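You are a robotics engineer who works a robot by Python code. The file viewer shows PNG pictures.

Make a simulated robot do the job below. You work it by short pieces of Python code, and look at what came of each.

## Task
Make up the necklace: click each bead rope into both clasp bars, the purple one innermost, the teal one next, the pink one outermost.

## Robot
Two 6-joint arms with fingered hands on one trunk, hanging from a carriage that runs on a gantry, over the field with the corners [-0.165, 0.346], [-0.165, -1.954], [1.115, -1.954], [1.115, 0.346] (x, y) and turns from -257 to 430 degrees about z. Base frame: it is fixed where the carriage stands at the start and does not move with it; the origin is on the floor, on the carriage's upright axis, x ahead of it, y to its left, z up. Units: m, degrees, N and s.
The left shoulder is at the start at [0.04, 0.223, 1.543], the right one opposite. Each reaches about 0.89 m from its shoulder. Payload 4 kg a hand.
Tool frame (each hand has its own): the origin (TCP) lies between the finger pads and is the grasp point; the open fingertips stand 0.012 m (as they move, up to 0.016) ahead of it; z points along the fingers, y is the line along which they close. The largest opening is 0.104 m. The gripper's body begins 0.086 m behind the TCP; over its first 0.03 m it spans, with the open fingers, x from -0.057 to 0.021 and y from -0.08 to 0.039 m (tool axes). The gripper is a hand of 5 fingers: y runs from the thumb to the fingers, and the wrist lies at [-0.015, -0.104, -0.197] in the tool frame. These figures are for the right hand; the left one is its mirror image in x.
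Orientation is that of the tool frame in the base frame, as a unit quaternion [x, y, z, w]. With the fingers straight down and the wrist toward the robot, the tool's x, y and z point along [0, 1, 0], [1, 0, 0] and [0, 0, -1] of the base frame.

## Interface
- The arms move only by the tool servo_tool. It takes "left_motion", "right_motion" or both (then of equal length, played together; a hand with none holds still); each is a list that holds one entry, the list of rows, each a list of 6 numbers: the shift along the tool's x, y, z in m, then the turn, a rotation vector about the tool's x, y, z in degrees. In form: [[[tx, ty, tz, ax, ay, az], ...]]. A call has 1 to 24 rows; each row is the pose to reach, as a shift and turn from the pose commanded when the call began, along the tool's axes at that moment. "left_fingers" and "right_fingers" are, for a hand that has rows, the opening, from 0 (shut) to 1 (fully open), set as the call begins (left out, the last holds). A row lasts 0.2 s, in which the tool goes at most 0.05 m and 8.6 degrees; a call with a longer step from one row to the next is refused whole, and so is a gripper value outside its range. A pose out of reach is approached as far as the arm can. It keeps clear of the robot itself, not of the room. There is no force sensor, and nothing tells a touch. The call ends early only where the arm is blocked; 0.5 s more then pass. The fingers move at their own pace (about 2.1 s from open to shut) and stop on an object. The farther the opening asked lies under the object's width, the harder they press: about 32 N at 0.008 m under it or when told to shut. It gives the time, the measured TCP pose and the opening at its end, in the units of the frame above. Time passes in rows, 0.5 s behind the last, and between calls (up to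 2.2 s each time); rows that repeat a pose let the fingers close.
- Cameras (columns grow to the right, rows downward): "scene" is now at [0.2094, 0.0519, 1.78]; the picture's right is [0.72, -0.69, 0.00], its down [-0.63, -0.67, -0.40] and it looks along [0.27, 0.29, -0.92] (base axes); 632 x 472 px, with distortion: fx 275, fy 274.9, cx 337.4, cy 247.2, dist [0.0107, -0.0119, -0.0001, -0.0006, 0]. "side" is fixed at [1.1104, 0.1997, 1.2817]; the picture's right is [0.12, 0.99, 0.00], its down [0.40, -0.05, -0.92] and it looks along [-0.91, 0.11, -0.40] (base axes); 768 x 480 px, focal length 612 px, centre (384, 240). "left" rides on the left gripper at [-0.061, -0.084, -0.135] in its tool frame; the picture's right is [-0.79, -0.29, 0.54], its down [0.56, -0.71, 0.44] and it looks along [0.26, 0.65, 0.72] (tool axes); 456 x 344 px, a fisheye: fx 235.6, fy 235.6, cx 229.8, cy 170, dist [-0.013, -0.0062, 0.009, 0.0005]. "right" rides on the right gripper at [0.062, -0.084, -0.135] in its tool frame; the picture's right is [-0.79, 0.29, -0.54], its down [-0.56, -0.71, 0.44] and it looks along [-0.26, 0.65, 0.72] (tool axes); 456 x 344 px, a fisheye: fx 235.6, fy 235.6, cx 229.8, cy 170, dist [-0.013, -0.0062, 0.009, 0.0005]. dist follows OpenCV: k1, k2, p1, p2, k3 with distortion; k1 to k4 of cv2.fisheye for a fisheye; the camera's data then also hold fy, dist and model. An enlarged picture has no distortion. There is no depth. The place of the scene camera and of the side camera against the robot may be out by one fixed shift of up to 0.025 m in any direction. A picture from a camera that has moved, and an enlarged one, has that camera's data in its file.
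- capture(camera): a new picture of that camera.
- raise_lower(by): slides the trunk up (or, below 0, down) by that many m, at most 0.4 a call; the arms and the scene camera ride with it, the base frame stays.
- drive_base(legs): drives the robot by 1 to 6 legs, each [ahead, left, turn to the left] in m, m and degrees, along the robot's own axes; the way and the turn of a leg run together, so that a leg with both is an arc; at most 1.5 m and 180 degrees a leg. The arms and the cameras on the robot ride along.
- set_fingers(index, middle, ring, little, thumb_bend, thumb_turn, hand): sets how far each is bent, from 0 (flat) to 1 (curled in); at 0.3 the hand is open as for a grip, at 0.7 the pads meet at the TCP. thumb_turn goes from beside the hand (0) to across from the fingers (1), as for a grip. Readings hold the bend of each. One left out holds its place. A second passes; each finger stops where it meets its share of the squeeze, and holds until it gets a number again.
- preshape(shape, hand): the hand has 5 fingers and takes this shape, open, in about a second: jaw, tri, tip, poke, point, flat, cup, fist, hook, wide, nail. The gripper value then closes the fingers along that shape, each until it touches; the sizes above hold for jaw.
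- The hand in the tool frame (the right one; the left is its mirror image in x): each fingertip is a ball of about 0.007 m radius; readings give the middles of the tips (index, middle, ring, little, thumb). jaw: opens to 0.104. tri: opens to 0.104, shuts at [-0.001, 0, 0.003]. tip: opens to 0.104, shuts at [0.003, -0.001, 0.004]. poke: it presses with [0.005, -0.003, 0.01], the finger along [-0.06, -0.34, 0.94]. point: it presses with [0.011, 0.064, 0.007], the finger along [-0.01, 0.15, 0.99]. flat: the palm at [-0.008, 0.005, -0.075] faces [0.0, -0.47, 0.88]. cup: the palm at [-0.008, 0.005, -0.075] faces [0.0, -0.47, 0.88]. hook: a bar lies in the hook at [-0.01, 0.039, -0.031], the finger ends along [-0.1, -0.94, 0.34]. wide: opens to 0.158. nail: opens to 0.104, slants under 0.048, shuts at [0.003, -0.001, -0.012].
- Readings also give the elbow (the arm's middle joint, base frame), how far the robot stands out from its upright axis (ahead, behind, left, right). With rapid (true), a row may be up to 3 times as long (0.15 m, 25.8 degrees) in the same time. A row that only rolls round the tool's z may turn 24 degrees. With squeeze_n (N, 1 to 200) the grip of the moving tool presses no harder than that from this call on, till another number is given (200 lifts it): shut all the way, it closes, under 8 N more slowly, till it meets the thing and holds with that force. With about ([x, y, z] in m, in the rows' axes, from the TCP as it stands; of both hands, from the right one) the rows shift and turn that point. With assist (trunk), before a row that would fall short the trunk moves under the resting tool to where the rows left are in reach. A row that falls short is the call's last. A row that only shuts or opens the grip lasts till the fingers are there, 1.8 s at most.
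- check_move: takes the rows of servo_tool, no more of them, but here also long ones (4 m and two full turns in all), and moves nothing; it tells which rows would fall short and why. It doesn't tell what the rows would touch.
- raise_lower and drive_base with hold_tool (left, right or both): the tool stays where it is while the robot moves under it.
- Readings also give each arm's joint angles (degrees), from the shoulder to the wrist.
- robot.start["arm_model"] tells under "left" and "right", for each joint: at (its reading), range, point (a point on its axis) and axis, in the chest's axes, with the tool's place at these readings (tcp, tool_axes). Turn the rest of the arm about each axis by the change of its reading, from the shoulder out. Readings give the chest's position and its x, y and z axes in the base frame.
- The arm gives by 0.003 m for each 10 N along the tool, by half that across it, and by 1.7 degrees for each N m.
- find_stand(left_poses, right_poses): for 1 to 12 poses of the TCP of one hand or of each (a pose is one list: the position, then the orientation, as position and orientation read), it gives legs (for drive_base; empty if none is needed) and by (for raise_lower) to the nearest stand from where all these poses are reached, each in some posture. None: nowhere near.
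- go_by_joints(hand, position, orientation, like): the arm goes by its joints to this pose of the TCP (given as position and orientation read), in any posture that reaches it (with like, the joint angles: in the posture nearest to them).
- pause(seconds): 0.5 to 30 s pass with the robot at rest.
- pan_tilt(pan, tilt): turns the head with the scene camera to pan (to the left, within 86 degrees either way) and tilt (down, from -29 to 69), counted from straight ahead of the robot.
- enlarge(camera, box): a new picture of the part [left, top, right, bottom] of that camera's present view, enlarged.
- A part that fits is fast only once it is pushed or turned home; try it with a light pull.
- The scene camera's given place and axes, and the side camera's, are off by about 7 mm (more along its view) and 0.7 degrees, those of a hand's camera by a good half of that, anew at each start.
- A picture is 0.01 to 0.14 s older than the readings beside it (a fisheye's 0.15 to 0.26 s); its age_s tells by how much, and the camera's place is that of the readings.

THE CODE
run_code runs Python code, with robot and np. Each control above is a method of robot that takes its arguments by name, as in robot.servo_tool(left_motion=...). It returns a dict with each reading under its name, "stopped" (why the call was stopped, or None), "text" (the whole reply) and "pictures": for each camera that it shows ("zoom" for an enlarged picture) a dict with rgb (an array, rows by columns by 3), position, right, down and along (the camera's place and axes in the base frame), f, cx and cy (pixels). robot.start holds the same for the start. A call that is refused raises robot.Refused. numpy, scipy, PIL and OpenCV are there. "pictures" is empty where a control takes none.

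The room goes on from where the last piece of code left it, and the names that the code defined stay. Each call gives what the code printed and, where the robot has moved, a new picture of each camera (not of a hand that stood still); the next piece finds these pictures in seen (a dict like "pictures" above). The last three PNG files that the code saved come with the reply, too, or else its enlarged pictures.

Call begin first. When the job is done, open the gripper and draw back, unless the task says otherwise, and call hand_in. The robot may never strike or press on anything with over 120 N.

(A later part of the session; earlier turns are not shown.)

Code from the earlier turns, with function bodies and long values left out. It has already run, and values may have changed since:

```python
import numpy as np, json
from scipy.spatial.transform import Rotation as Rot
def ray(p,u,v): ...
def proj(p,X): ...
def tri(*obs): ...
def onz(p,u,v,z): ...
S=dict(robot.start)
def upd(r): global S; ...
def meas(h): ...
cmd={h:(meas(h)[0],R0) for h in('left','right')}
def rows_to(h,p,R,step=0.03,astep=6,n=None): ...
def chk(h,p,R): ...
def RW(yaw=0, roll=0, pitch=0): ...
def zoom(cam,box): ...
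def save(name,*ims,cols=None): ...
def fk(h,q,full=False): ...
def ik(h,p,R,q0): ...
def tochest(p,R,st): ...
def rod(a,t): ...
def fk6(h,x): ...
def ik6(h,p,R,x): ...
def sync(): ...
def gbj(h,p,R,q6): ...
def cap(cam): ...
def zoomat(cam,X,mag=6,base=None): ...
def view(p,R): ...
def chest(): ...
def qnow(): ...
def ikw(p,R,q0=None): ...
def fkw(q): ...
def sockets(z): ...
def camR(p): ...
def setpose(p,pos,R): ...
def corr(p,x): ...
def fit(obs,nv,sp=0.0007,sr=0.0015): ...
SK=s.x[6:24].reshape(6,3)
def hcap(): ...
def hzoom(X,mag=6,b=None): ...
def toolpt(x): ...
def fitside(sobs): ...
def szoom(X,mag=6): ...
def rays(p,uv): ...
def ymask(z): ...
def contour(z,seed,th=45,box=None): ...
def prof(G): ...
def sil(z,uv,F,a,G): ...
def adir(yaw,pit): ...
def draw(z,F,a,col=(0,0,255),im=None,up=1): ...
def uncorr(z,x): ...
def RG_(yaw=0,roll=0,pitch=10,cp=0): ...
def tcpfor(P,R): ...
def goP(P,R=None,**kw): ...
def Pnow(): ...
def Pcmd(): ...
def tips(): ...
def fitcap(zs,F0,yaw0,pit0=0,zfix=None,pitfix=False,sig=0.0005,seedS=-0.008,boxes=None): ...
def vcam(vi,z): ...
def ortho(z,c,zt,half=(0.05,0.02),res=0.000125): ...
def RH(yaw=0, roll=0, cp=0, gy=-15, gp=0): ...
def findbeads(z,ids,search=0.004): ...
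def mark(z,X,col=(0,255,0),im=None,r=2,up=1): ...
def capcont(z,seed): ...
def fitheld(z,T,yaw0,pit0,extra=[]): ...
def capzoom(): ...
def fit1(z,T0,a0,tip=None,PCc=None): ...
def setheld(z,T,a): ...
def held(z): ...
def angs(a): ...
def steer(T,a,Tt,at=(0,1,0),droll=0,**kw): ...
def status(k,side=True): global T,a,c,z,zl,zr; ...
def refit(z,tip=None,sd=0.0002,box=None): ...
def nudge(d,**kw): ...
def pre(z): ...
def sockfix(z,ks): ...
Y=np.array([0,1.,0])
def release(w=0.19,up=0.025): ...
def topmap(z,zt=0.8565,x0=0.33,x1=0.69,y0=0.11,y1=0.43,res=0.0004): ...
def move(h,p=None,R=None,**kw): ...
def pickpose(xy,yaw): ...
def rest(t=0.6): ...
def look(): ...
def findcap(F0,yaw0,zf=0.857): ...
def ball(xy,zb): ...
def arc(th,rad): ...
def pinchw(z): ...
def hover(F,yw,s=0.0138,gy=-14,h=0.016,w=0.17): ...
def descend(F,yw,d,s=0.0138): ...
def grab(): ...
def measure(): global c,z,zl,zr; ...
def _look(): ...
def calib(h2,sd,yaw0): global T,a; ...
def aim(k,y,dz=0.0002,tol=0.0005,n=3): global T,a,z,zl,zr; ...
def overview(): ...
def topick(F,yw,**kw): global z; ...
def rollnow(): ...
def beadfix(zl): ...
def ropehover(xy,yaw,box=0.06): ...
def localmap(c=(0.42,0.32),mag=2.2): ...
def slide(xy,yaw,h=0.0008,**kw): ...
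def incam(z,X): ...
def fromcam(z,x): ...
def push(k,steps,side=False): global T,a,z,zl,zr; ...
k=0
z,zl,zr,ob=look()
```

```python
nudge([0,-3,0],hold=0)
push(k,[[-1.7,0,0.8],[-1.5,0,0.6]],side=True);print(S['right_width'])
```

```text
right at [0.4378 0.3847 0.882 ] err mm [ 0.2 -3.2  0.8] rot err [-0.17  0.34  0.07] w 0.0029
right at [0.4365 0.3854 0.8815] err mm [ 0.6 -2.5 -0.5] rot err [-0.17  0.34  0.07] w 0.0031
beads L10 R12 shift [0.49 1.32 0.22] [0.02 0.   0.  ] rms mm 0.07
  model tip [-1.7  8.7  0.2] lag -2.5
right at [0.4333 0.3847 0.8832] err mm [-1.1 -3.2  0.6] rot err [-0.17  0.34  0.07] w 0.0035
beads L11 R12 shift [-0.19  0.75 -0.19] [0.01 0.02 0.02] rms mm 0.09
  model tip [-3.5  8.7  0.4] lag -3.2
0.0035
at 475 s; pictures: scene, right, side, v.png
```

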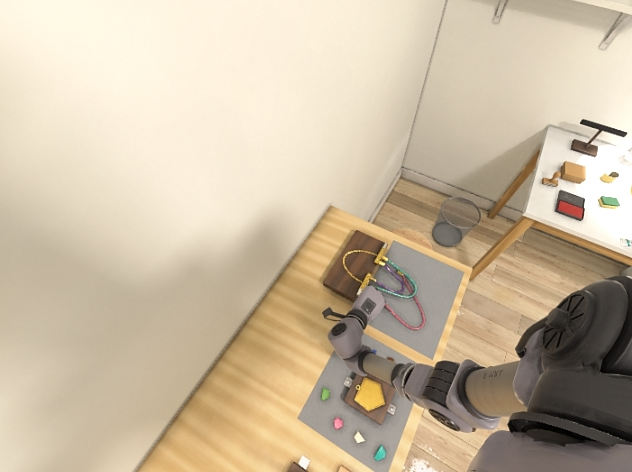

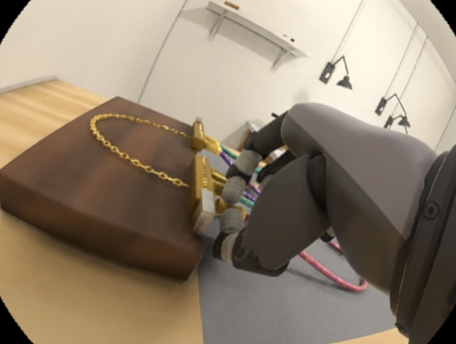

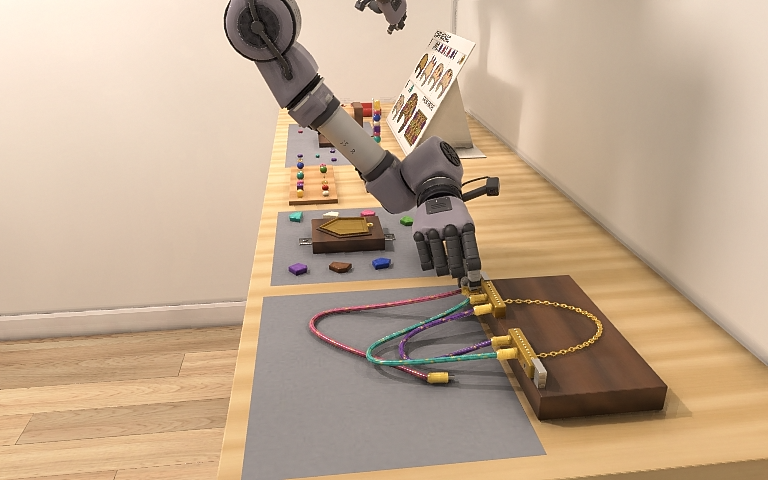

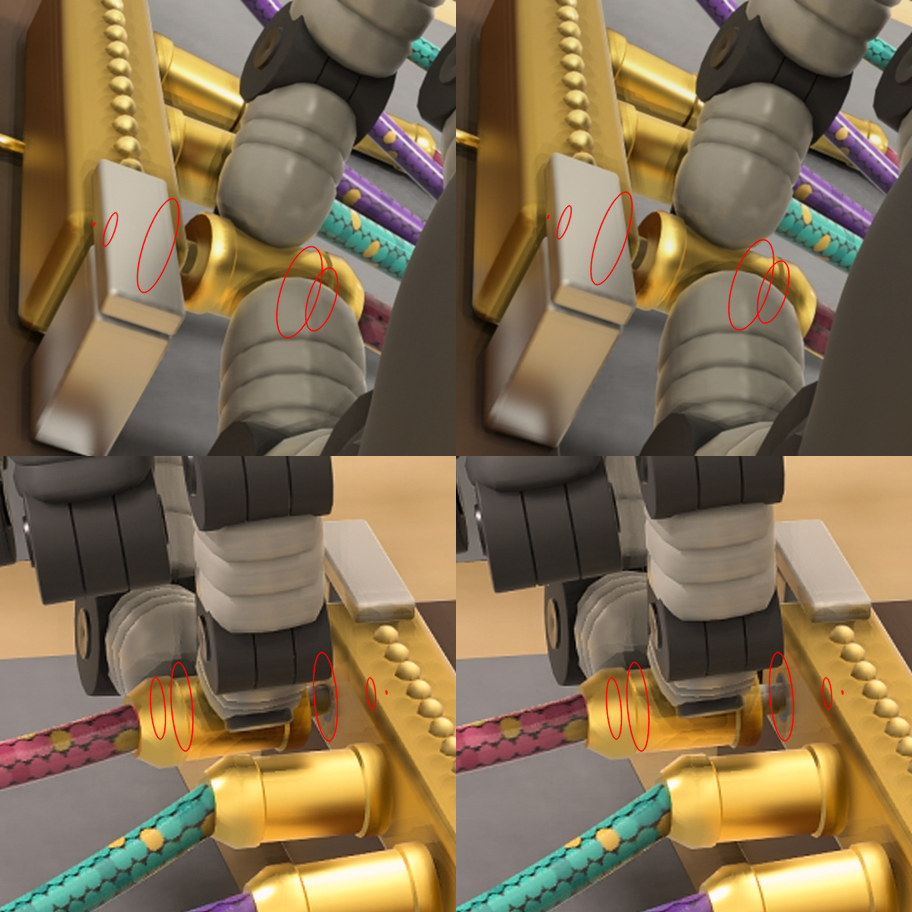

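```python
push(k,[[0,2.5,0],[0,2,0]],side=True);print(S['right_width'])
```

```text
right at [0.4336 0.3872 0.8831] err mm [-0.8 -3.2  0.5] rot err [-0.2   0.03  0.05] w 0.0035
beads L11 R12 shift [-0.43 -0.   -0.03] [0.   0.03 0.06] rms mm 0.08
  model tip [-3.6 10.2  0.6] lag -3.0
right at [0.434  0.3904 0.8837] err mm [-0.4 -2.   1.1] rot err [-0.12  0.1   0.07] w 0.0035
beads L11 R11 shift [0.57 0.84 0.64] [ 0.01  0.01 -0.01] rms mm 0.08
  model tip [-3.8 14.   1.2] lag -1.8
0.0035
at 477 s; pictures: scene, right, side, v.png
```

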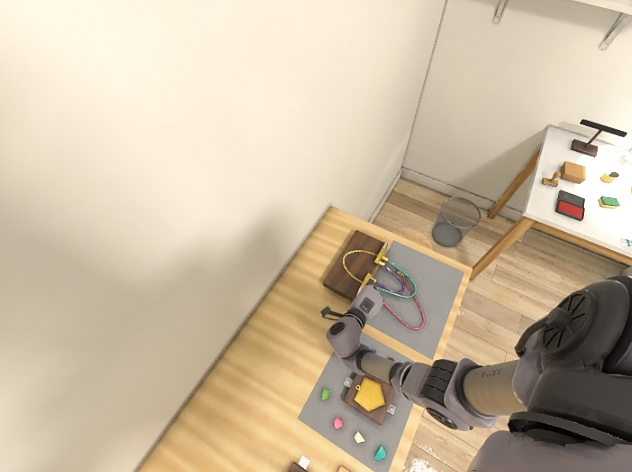

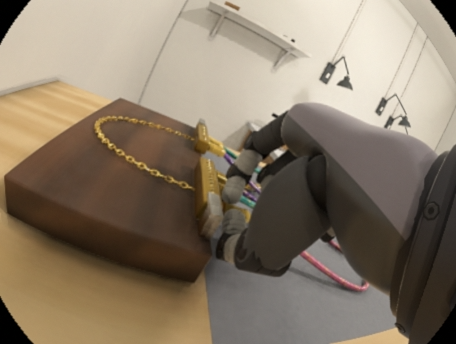

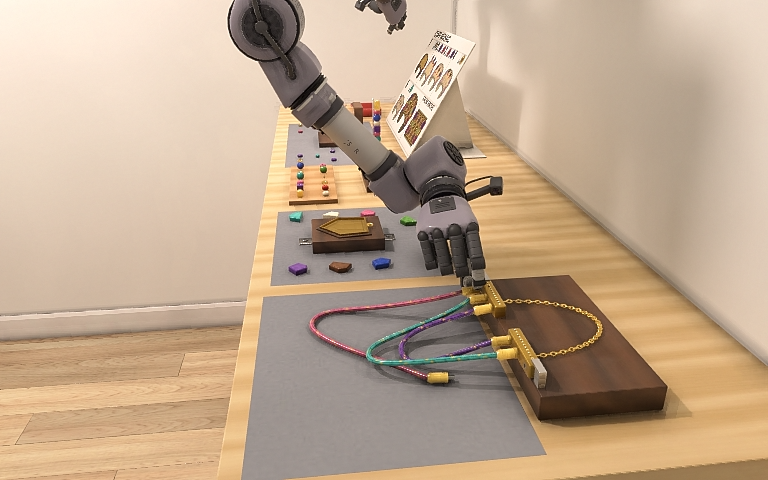

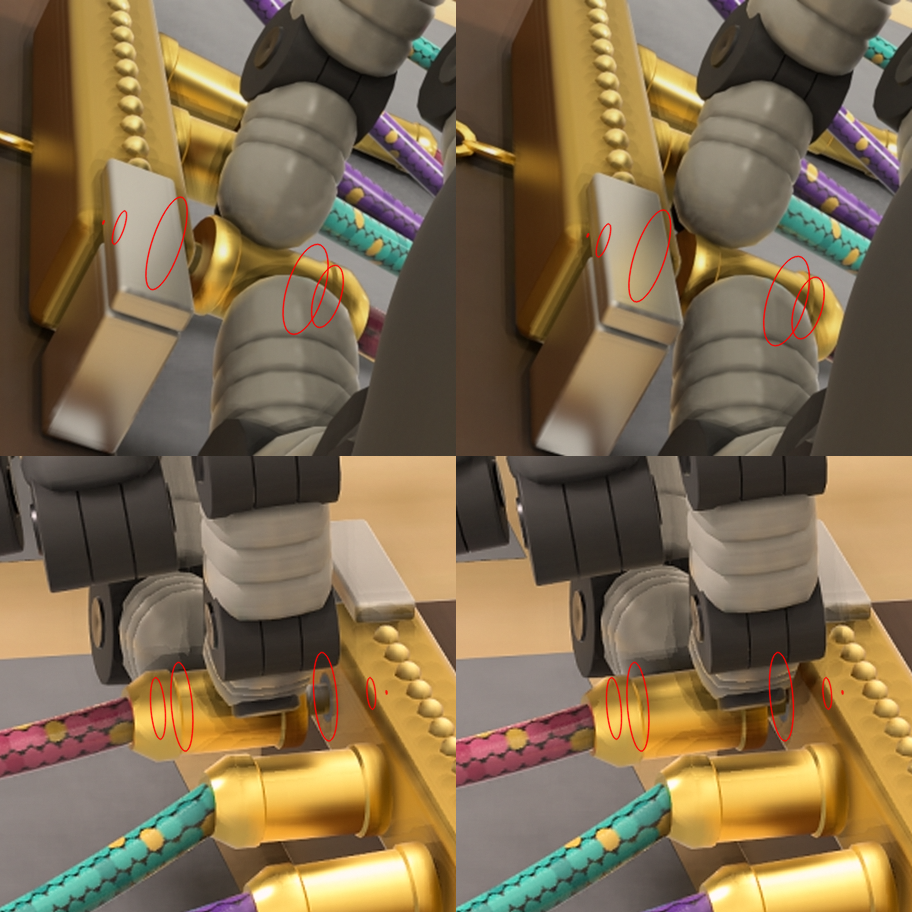

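```python
pw=pinchw(z);print('pinch-socket',((pw-SK[0])*1e3).round(1))
p,R=cmd['right'];pm=meas('right')[0];tz=R.apply([0,0,1])
tgt=SK[0]+[0,-0.0175,0]+tz*0.001
dlt=tgt-pw;print(dlt*1e3,(pm-p)*1e3)
move('right',p+[0,-0.001,0],fingers=0.16,hold=2)
c1=szoom(SK[0]+[0,-0.008,0],10)
pn=pm+dlt
move('right',[p[0],pn[1],p[2]],step=0.004,hold=0)
move('right',pn,step=0.003,hold=1)
z,zl,zr,ob=look();print('pinch-socket',((pinchw(z)-SK[0])*1e3).round(1))
c=szoom(SK[0]+[0,-0.008,0],10)
save('v',c1,c,mark(z,pinchw(z),im=draw(z,SK[0],Y,(255,0,0))),cols=2)
```

```text
pinch-socket [-4.  -7.7  3.6]
[ 4.5575 -9.6905 -4.4345] [-0.3028 -1.7703  1.1967]
right at [0.4344 0.3933 0.8838] err mm [-0.   1.9  1.2] rot err [0.12 0.16 0.15] w 0.0129
right at [0.4339 0.3818 0.8831] err mm [-0.5  0.9  0.5] rot err [0.15 0.14 0.06] w 0.0173
right at [0.439  0.3814 0.8823] err mm [0.3 0.5 2.9] rot err [0.15 0.14 0.06] w 0.0173
beads L11 R11 shift [ 0.11  1.24 -0.68] [ 0.03  0.02 -0.04] rms mm 0.08
pinch-socket [  0.  -17.1   2.2]
at 481 s; pictures: scene, right, side, v.png
```

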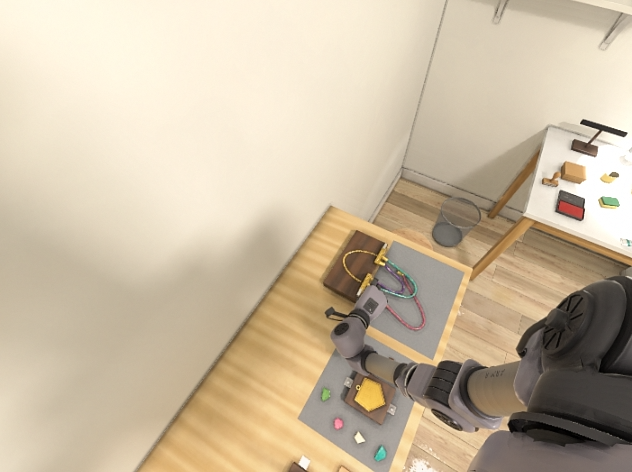

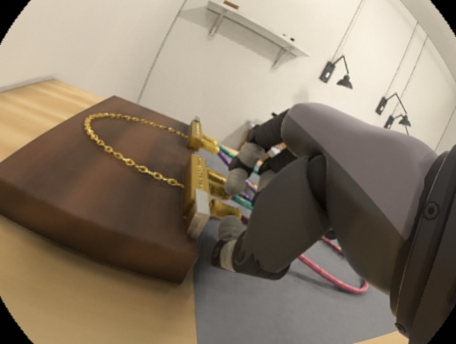

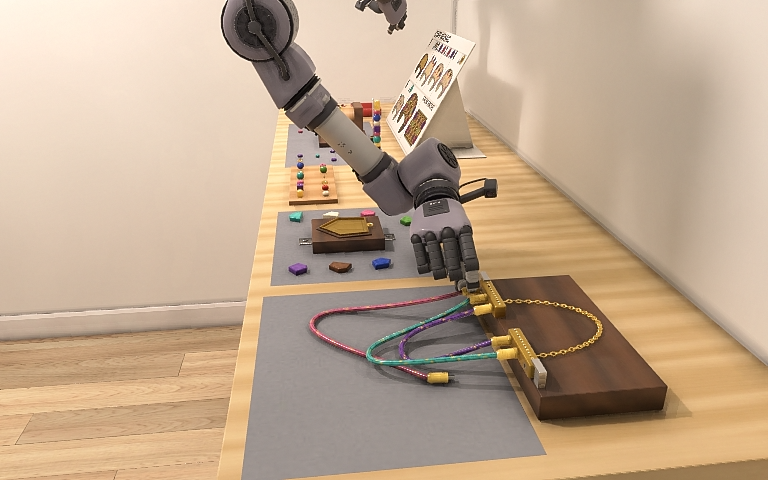

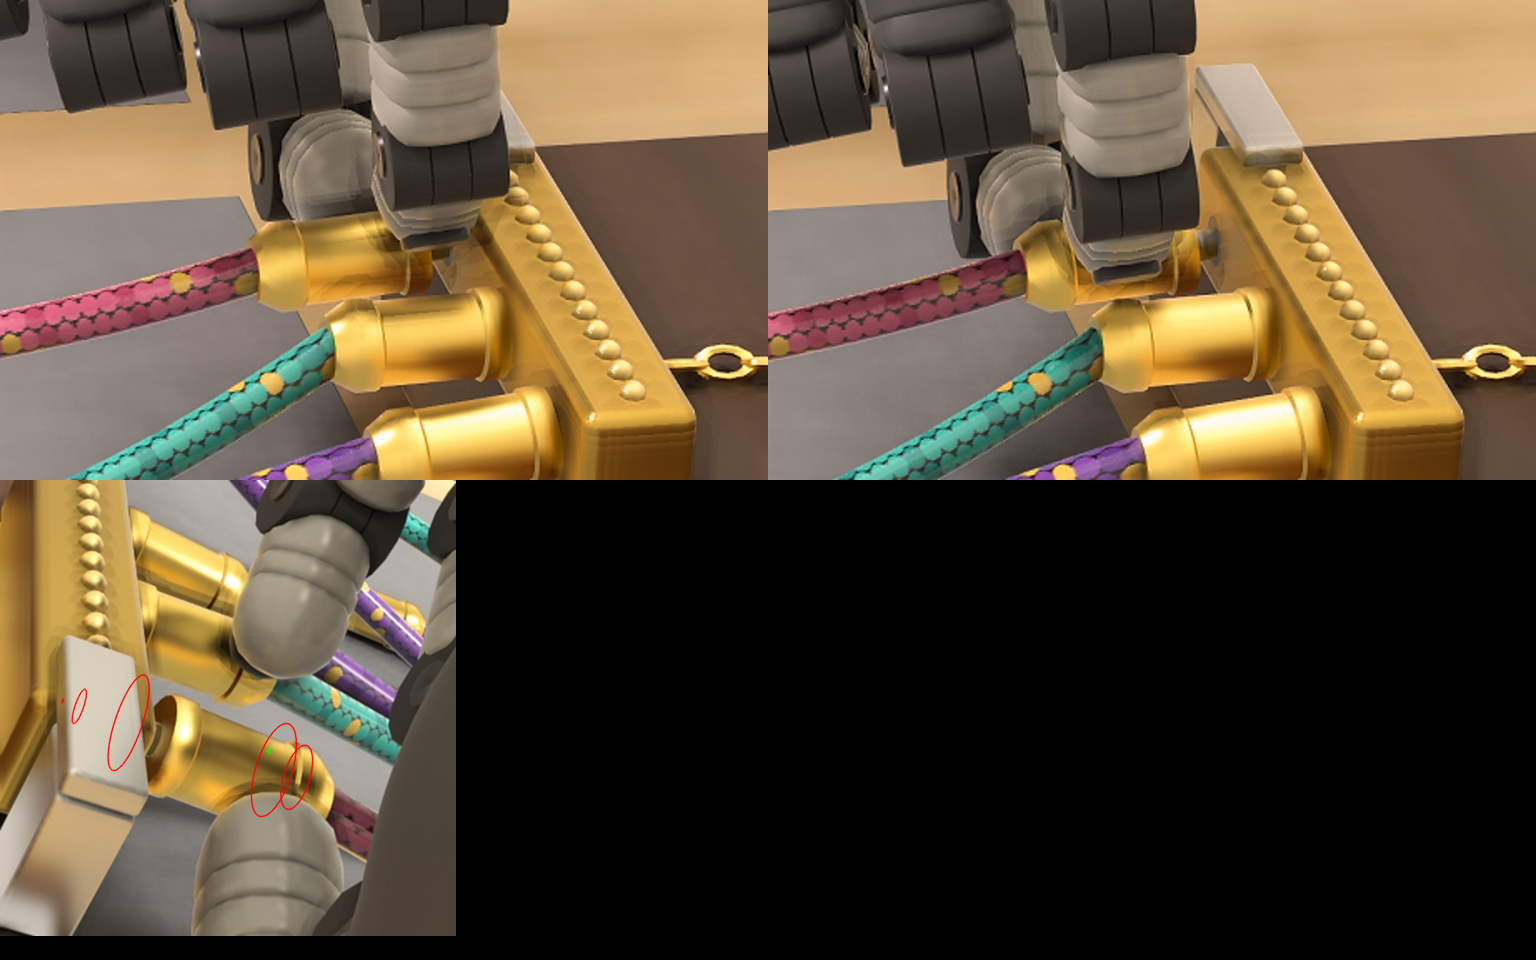

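```python
nudge([0.3,-0.5,-2.5],fingers=0.14)
z,zl,zr,ob=look();e=(pinchw(z)-SK[0])*1e3;print('pinch-socket',e.round(1))
if e[2]>-0.8:
    nudge([0.4-e[0],0,-1.5-e[2]]);z,zl,zr,ob=look();e=(pinchw(z)-SK[0])*1e3;print('pinch-socket',e.round(1))
c1=szoom(SK[0]+[0,-0.008,0],10);i1=mark(z,pinchw(z),im=draw(z,SK[0],Y,(255,0,0)))
move('right',fingers=0,squeeze_n=6,hold=4)
z,zl,zr,ob=look();print('pinch-socket',((pinchw(z)-SK[0])*1e3).round(1),S['right_width'])
c=szoom(SK[0]+[0,-0.008,0],10)
save('v',c1,i1,c,mark(z,pinchw(z),im=draw(z,SK[0],Y,(255,0,0))),cols=2)
```

```text
right at [0.4401 0.3806 0.8779] err mm [1.1 0.2 1. ] rot err [0.15 0.14 0.06] w 0.0145
beads L11 R11 shift [ 0.06  0.35 -0.43] [0.01 0.07 0.06] rms mm 0.08
pinch-socket [  1.2 -17.7  -1.3]
right at [0.4398 0.3806 0.8778] err mm [0.8 0.2 0.9] rot err [0.15 0.14 0.06] w 0.0073
beads L9 R11 shift [ 0.11  0.46 -0.6 ] [0.01 0.05 0.03] rms mm 0.06
pinch-socket [  1.1 -17.7  -1.4] 0.0073
at 485 s; pictures: scene, right, side, v.png
```

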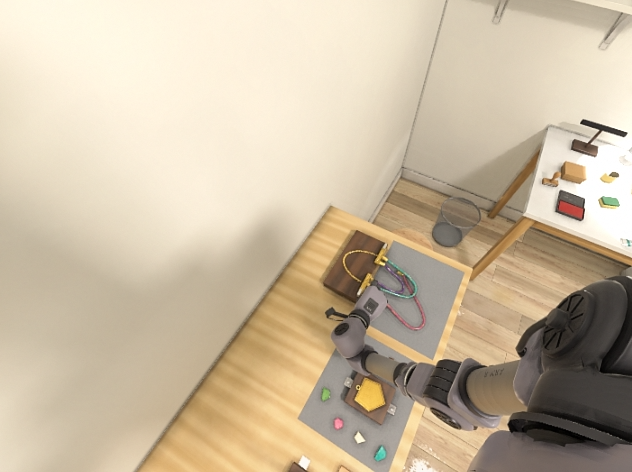

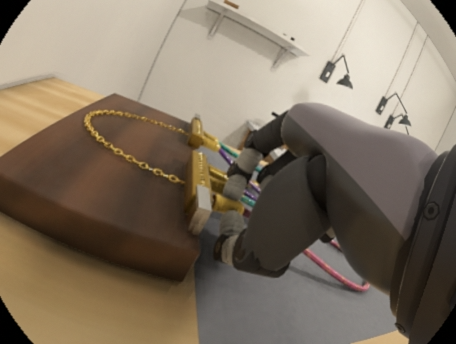

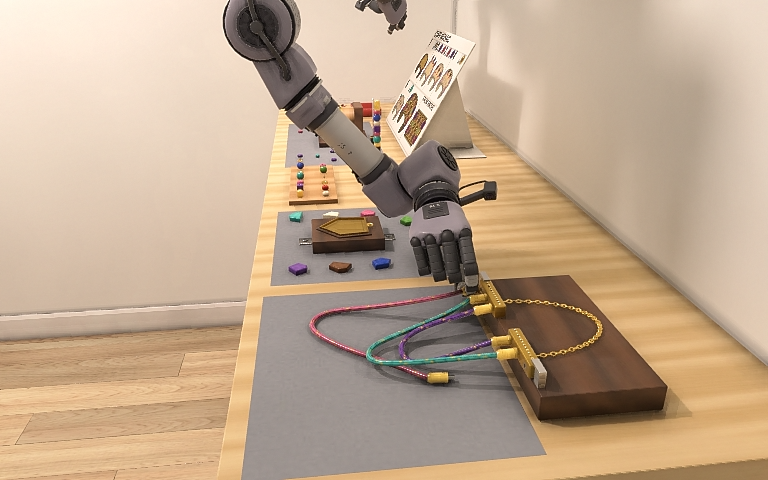

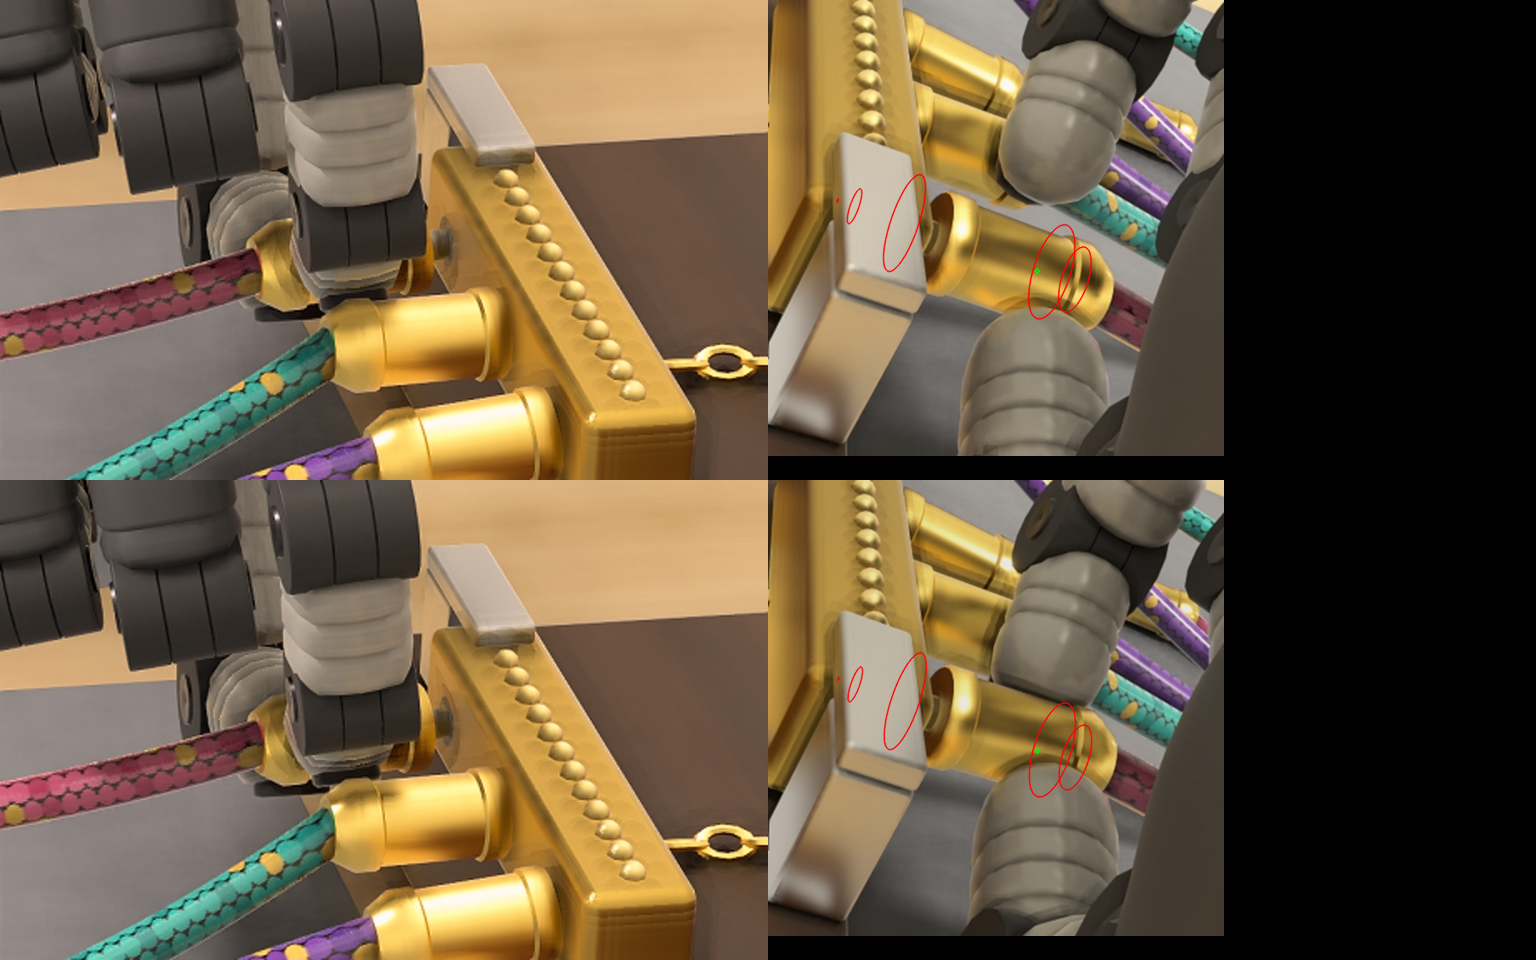

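```python
def push2(k,steps):
    global z,zl,zr
    ims=[];cs=[]
    for d in steps:
        nudge(d);z,zl,zr,ob=look();print('  pinch',((pinchw(z)-SK[k])*1e3).round(1),'lag',round((meas('right')[0]-cmd['right'][0])[1]*1e3,1),S['right_width'])
        ims.append(draw(z,SK[k],Y,(255,0,0)))
        cs.append(draw(szoom(SK[k]+[0,-0.008,0],10),SK[k],Y,(255,0,0))[:456,120:576])
    save('v',*ims,*cs,cols=len(ims))
move('right',fingers=0,squeeze_n=14,hold=2)
push2(0,[[-0.3,3,0.4],[0,2.5,0],[0,2,0]])
```

```text
right at [0.4401 0.381  0.8781] err mm [1.1 0.6 1.2] rot err [ 0.08  0.1  -0.04] w 0.0061
right at [0.4398 0.3824 0.8776] err mm [ 1.1 -1.   0.3] rot err [0.15 0.14 0.06] w 0.006
beads L11 R12 shift [ 0.32  1.09 -0.17] [ 0.02 -0.01 -0.07] rms mm 0.08
  pinch [  1.6 -16.5  -1.4] lag -0.7 0.0055
right at [0.4398 0.3826 0.8782] err mm [ 1.1 -3.3  0.9] rot err [ 0.08  0.1  -0.04] w 0.0055
beads L9 R11 shift [ 0.36  0.8  -0.84] [ 0.02  0.06 -0.  ] rms mm 0.08
  pinch [  1.1 -15.9  -1.5] lag -3.3 0.0055
right at [0.4402 0.3833 0.8783] err mm [ 1.5 -4.6  1. ] rot err [-0.14  0.2  -0.1 ] w 0.0054
beads L9 R12 shift [0.78 1.52 0.02] [0.02 0.05 0.04] rms mm 0.06
  pinch [  1.5 -14.5  -1.5] lag -4.5 0.0054
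at 490 s; pictures: scene, right, side, v.png
```

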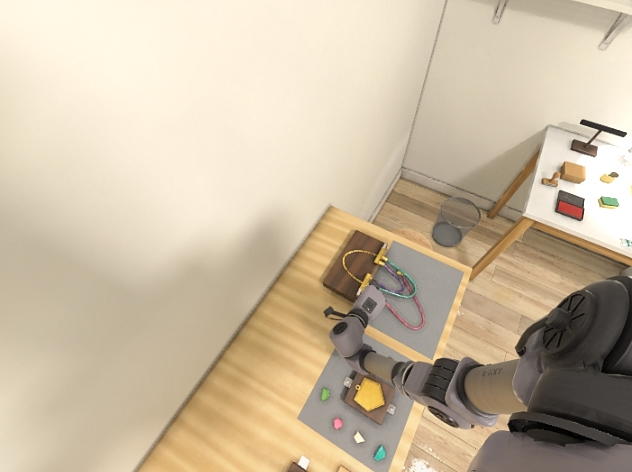

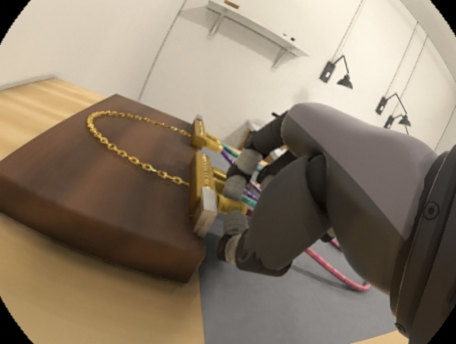

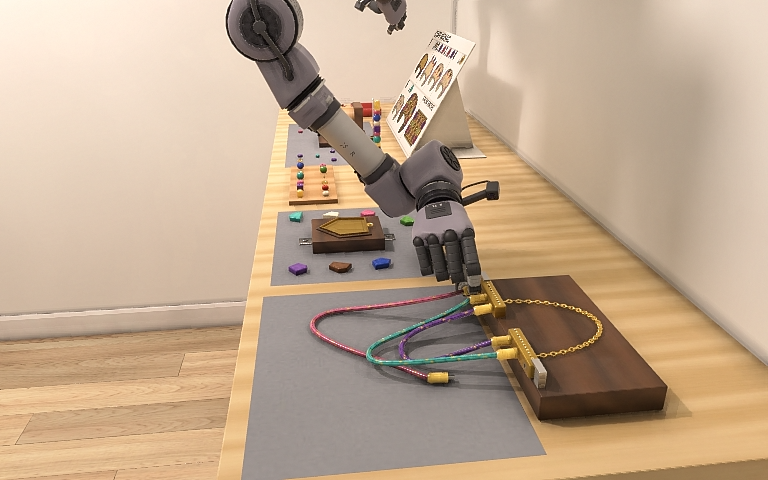

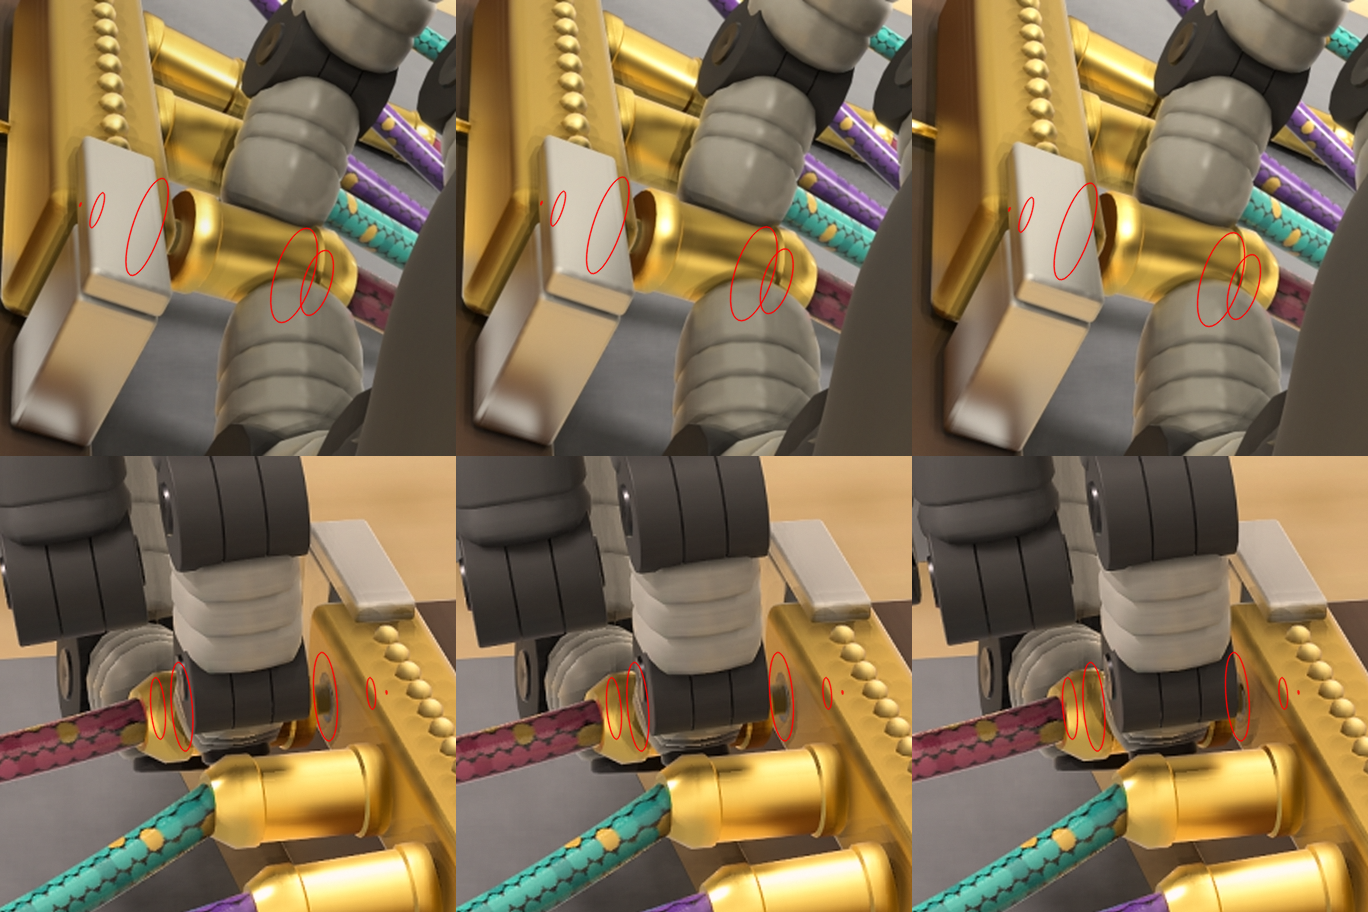

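```python
push2(0,[[-1.2,1.5,0.3],[-0.3,1.5,0]])
```

```text
right at [0.4389 0.3856 0.878 ] err mm [ 1.4 -3.8  0.4] rot err [-0.02  0.    0.  ] w 0.0056
beads L11 R12 shift [0.14 0.91 0.22] [ 0.01 -0.    0.01] rms mm 0.08
  pinch [  0.4 -12.5  -1.6] lag -3.8 0.0056
right at [0.4388 0.3859 0.8782] err mm [ 1.6 -5.   0.6] rot err [-0.17  0.02 -0.04] w 0.0058
beads L8 R12 shift [0.24 0.9  0.09] [ 0.01 -0.01  0.01] rms mm 0.05
  pinch [  0.5 -12.3  -1.5] lag -5.0 0.0058
at 493 s; pictures: scene, side, v.png
```

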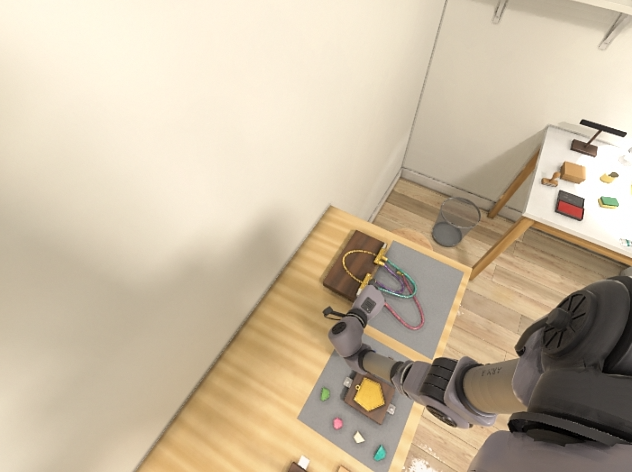

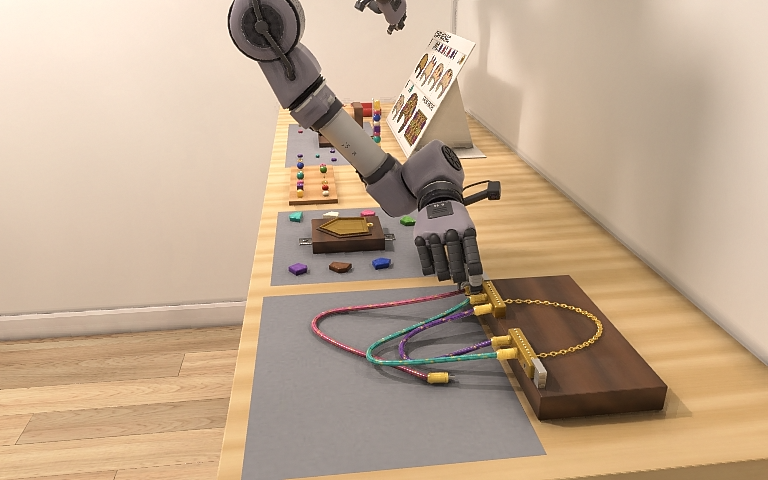

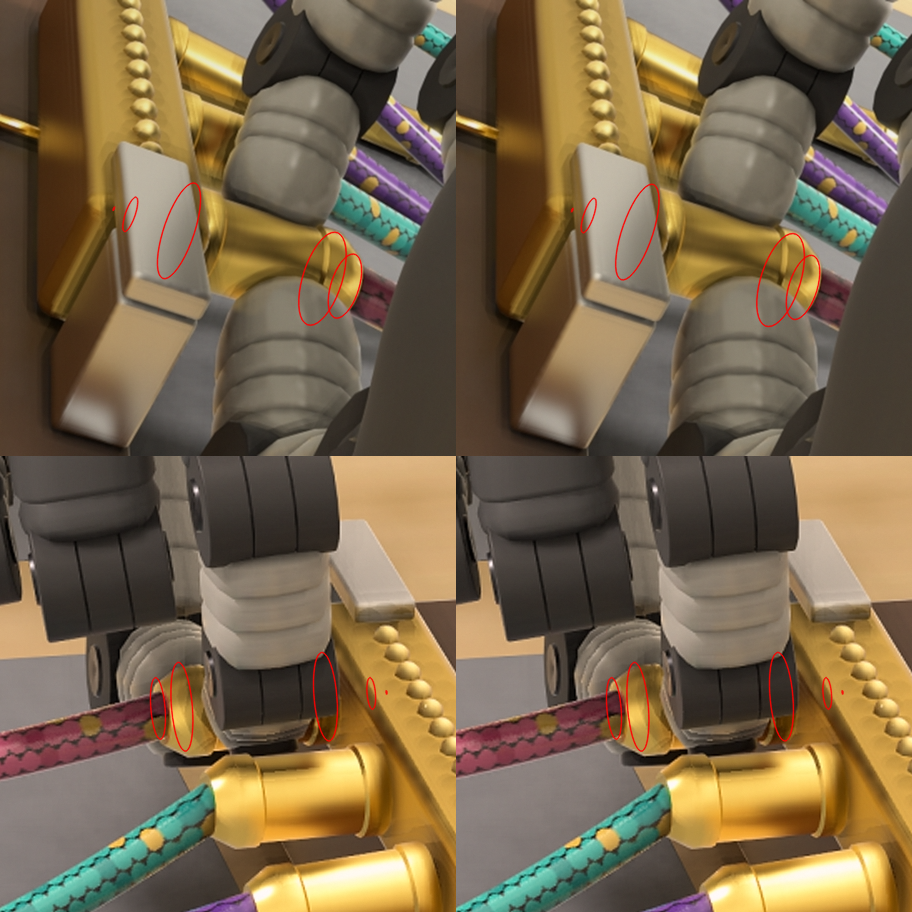

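```python
push2(0,[[0,-7.5,0],[0,-3.5,0]])
```

```text
right at [0.4369 0.3838 0.8793] err mm [-0.3  0.4  1.7] rot err [ 0.1   0.26 -0.03] w 0.0055
beads L11 R12 shift [-0.33  0.66  0.16] [ 0.01 -0.03  0.02] rms mm 0.08
  pinch [ -0.5 -14.7  -0.5] lag 0.4 0.0056
right at [0.4365 0.3833 0.8794] err mm [-0.7  3.4  1.8] rot err [ 0.17  0.17 -0.01] w 0.0057
beads L11 R12 shift [0.11 1.37 0.09] [ 0.02 -0.01  0.02] rms mm 0.08
  pinch [ -1.1 -15.3   0.1] lag 3.5 0.0057
at 497 s; pictures: scene, right, side, v.png
```

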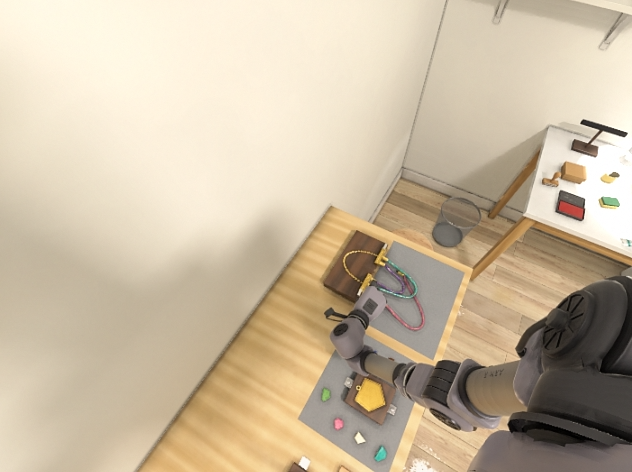

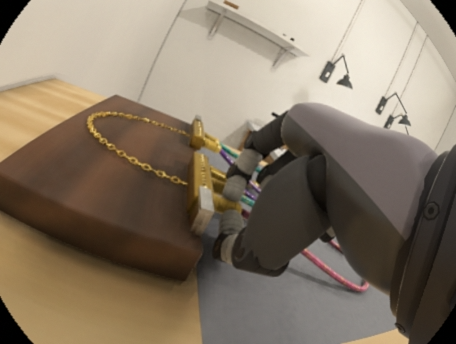

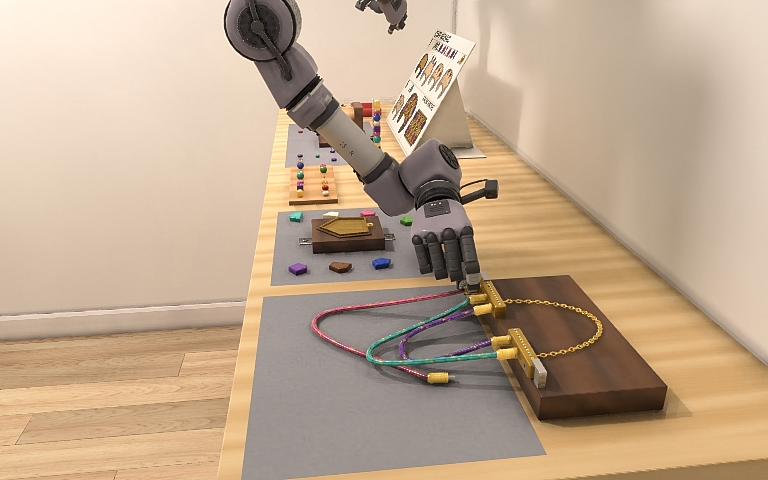

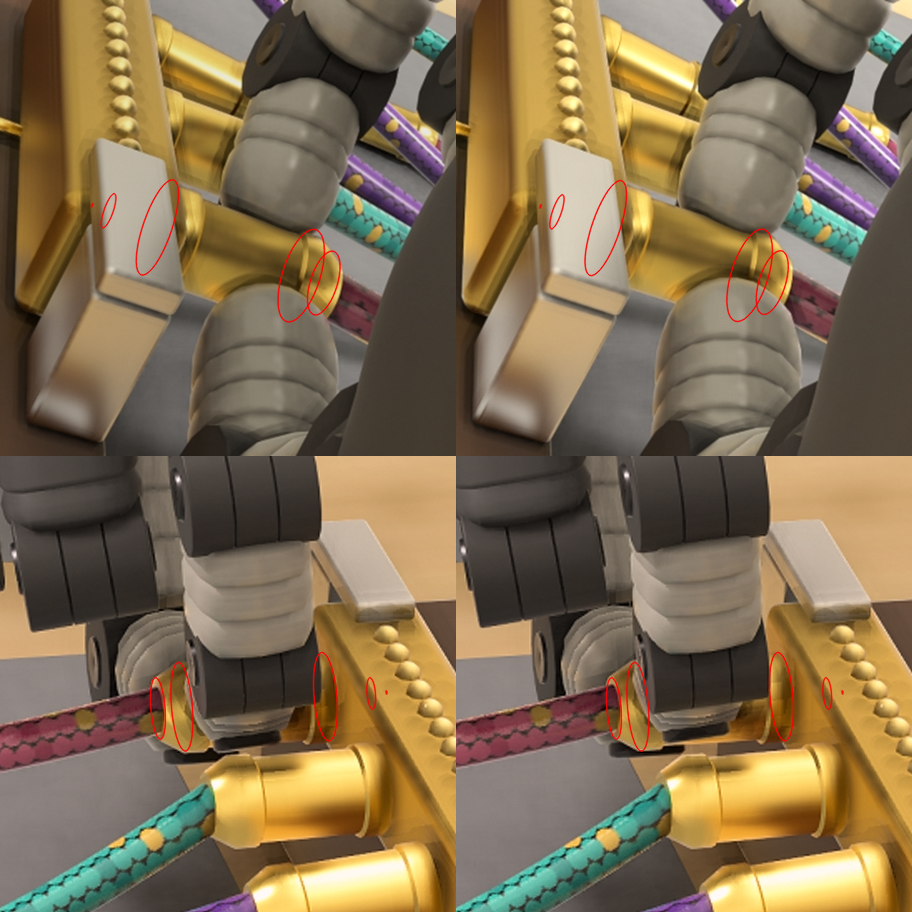

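```python
nudge([0,2.5,1]);move('right',fingers=0.17,hold=3)
nudge([0,-3,0],step=0.003)
p,R=cmd['right'];move('right',p+R.apply([0,0,-0.03])+[0,-0.012,0],step=0.006)
p,R=cmd['right'];move('right',p+[0,-0.02,0.04],step=0.015)
m,b=overview()
c=szoom([0.5,0.30,0.87],2.6)
save('v',m);save('w',c,szoom(SK[1]+[0,-0.01,0],8))
```

```text
right at [0.4378 0.3832 0.8813] err mm [0.6 0.8 2.7] rot err [ 0.01  0.19 -0.05] w 0.0058
right at [0.4375 0.3827 0.8813] err mm [0.3 0.3 2.7] rot err [ 0.1   0.26 -0.03] w 0.0183
right at [0.4367 0.3787 0.8797] err mm [-0.5 -0.7  1.1] rot err [ 0.1   0.26 -0.03] w 0.018
right at [0.4213 0.3638 0.9034] err mm [-0.  -0.6 -0.5] rot err [ 0.1   0.26 -0.03] w 0.018
right at [0.4213 0.344  0.9445] err mm [-0.  -0.4  0.6] rot err [ 0.1   0.26 -0.03] w 0.018
at 507 s; pictures: scene, right, side, v.png, w.png
```

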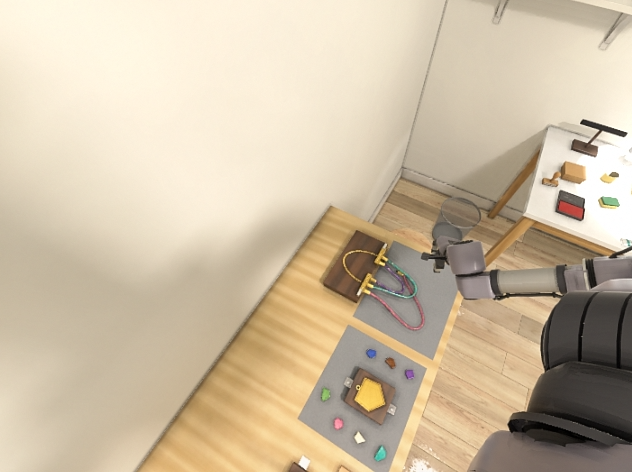

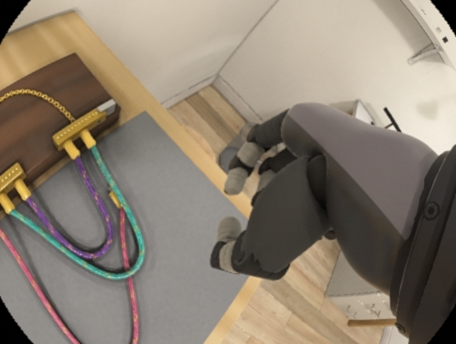

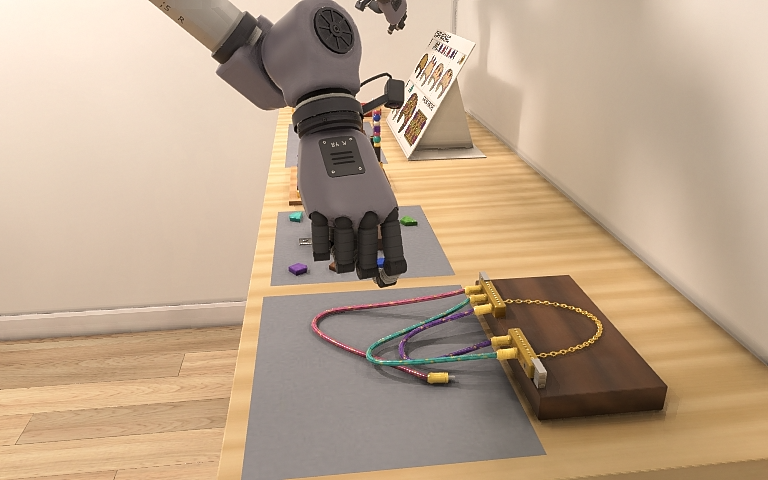

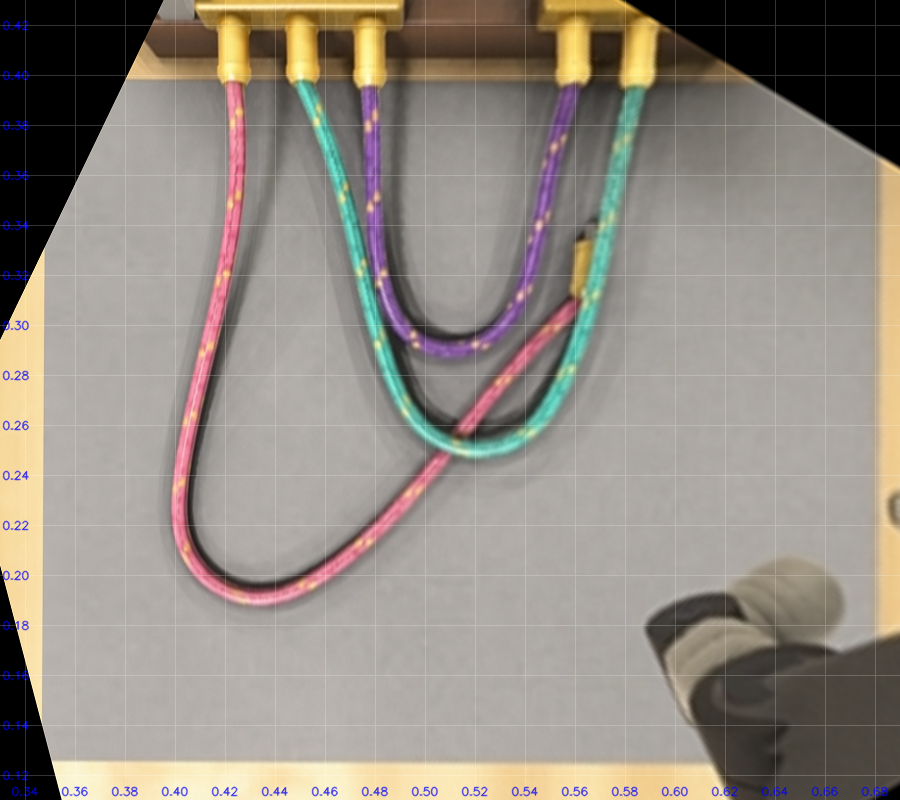

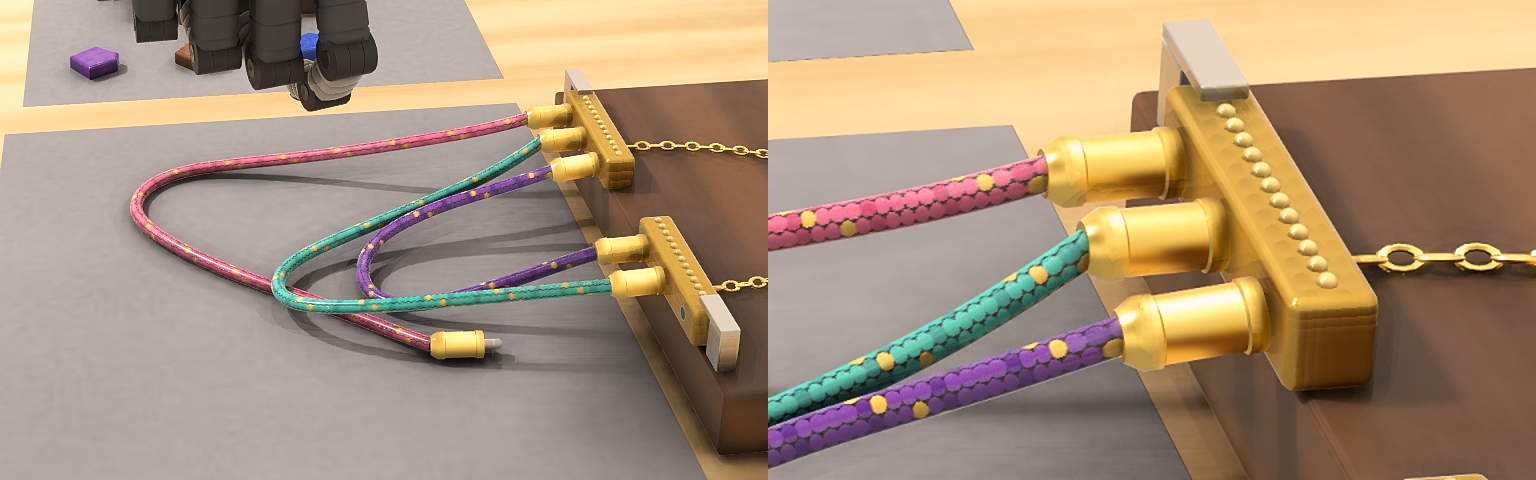

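```python
for xy in [(0.49,0.23),(0.54,0.20),(0.56,0.22),(0.61,0.29)]:
    for yaw in (-30,-45,-55,-65):
        p,R=pickpose(xy,yaw);q=qnow();p0,Rc=cmd['right'];rv=(Rc.inv()*R).as_rotvec()
        for t in np.linspace(0.1,1,10):
            q,e,mm=ikw(p0+t*(p-p0),Rc*Rot.from_rotvec(rv*t),q)
        print(xy,yaw,q.round(),round(e,4),round(mm,1))
```

```text
(0.49, 0.23) -30 [-23.  13.  75. -21. -72. 128.] 0.0 36.1
(0.49, 0.23) -45 [-19.  14.  73. -14. -80. 137.] 0.0 34.9
(0.49, 0.23) -55 [-16.  14.  72.  -9. -85. 143.] 0.0 28.9
(0.49, 0.23) -65 [-14.  16.  70.  -3. -89. 150.] 0.0 22.3
(0.54, 0.2) -30 [-25.  20.  73. -15. -67. 128.] 0.0 41.0
(0.54, 0.2) -45 [-21.  20.  71.  -8. -75. 136.] 0.0 35.7
(0.54, 0.2) -55 [-18.  21.  70.  -3. -80. 142.] 0.0 29.9
(0.54, 0.2) -65 [-16.  22.  68.   3. -84. 148.] 0.0 23.8
(0.56, 0.22) -30 [-21.  21.  69. -13. -67. 126.] 0.0 44.0
(0.56, 0.22) -45 [-17.  21.  67.  -7. -75. 134.] 0.0 37.6
(0.56, 0.22) -55 [-14.  22.  65.  -2. -79. 140.] 0.0 31.9
(0.56, 0.22) -65 [-11.  23.  62.   3. -83. 146.] 0.0 26.0
(0.61, 0.29) -30 [ -6.  23.  53. -12. -64. 121.] 0.0 45.9
(0.61, 0.29) -45 [ -0.  23.  48.  -7. -70. 129.] 0.0001 43.4
(0.61, 0.29) -55 [  4.  23.  42.  -4. -74. 134.] 0.0 38.0
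(0.61, 0.29) -65 [ 10.  23.  35.  -0. -75. 139.] 0.0 32.7
at 507 s; pictures: none, as the robot has not moved
```

```python
p,R=ropehover((0.492,0.231),-55)
```

```text
[0.4911 0.2325 0.8781]
at 512 s; pictures: scene, right, side, v.png
```

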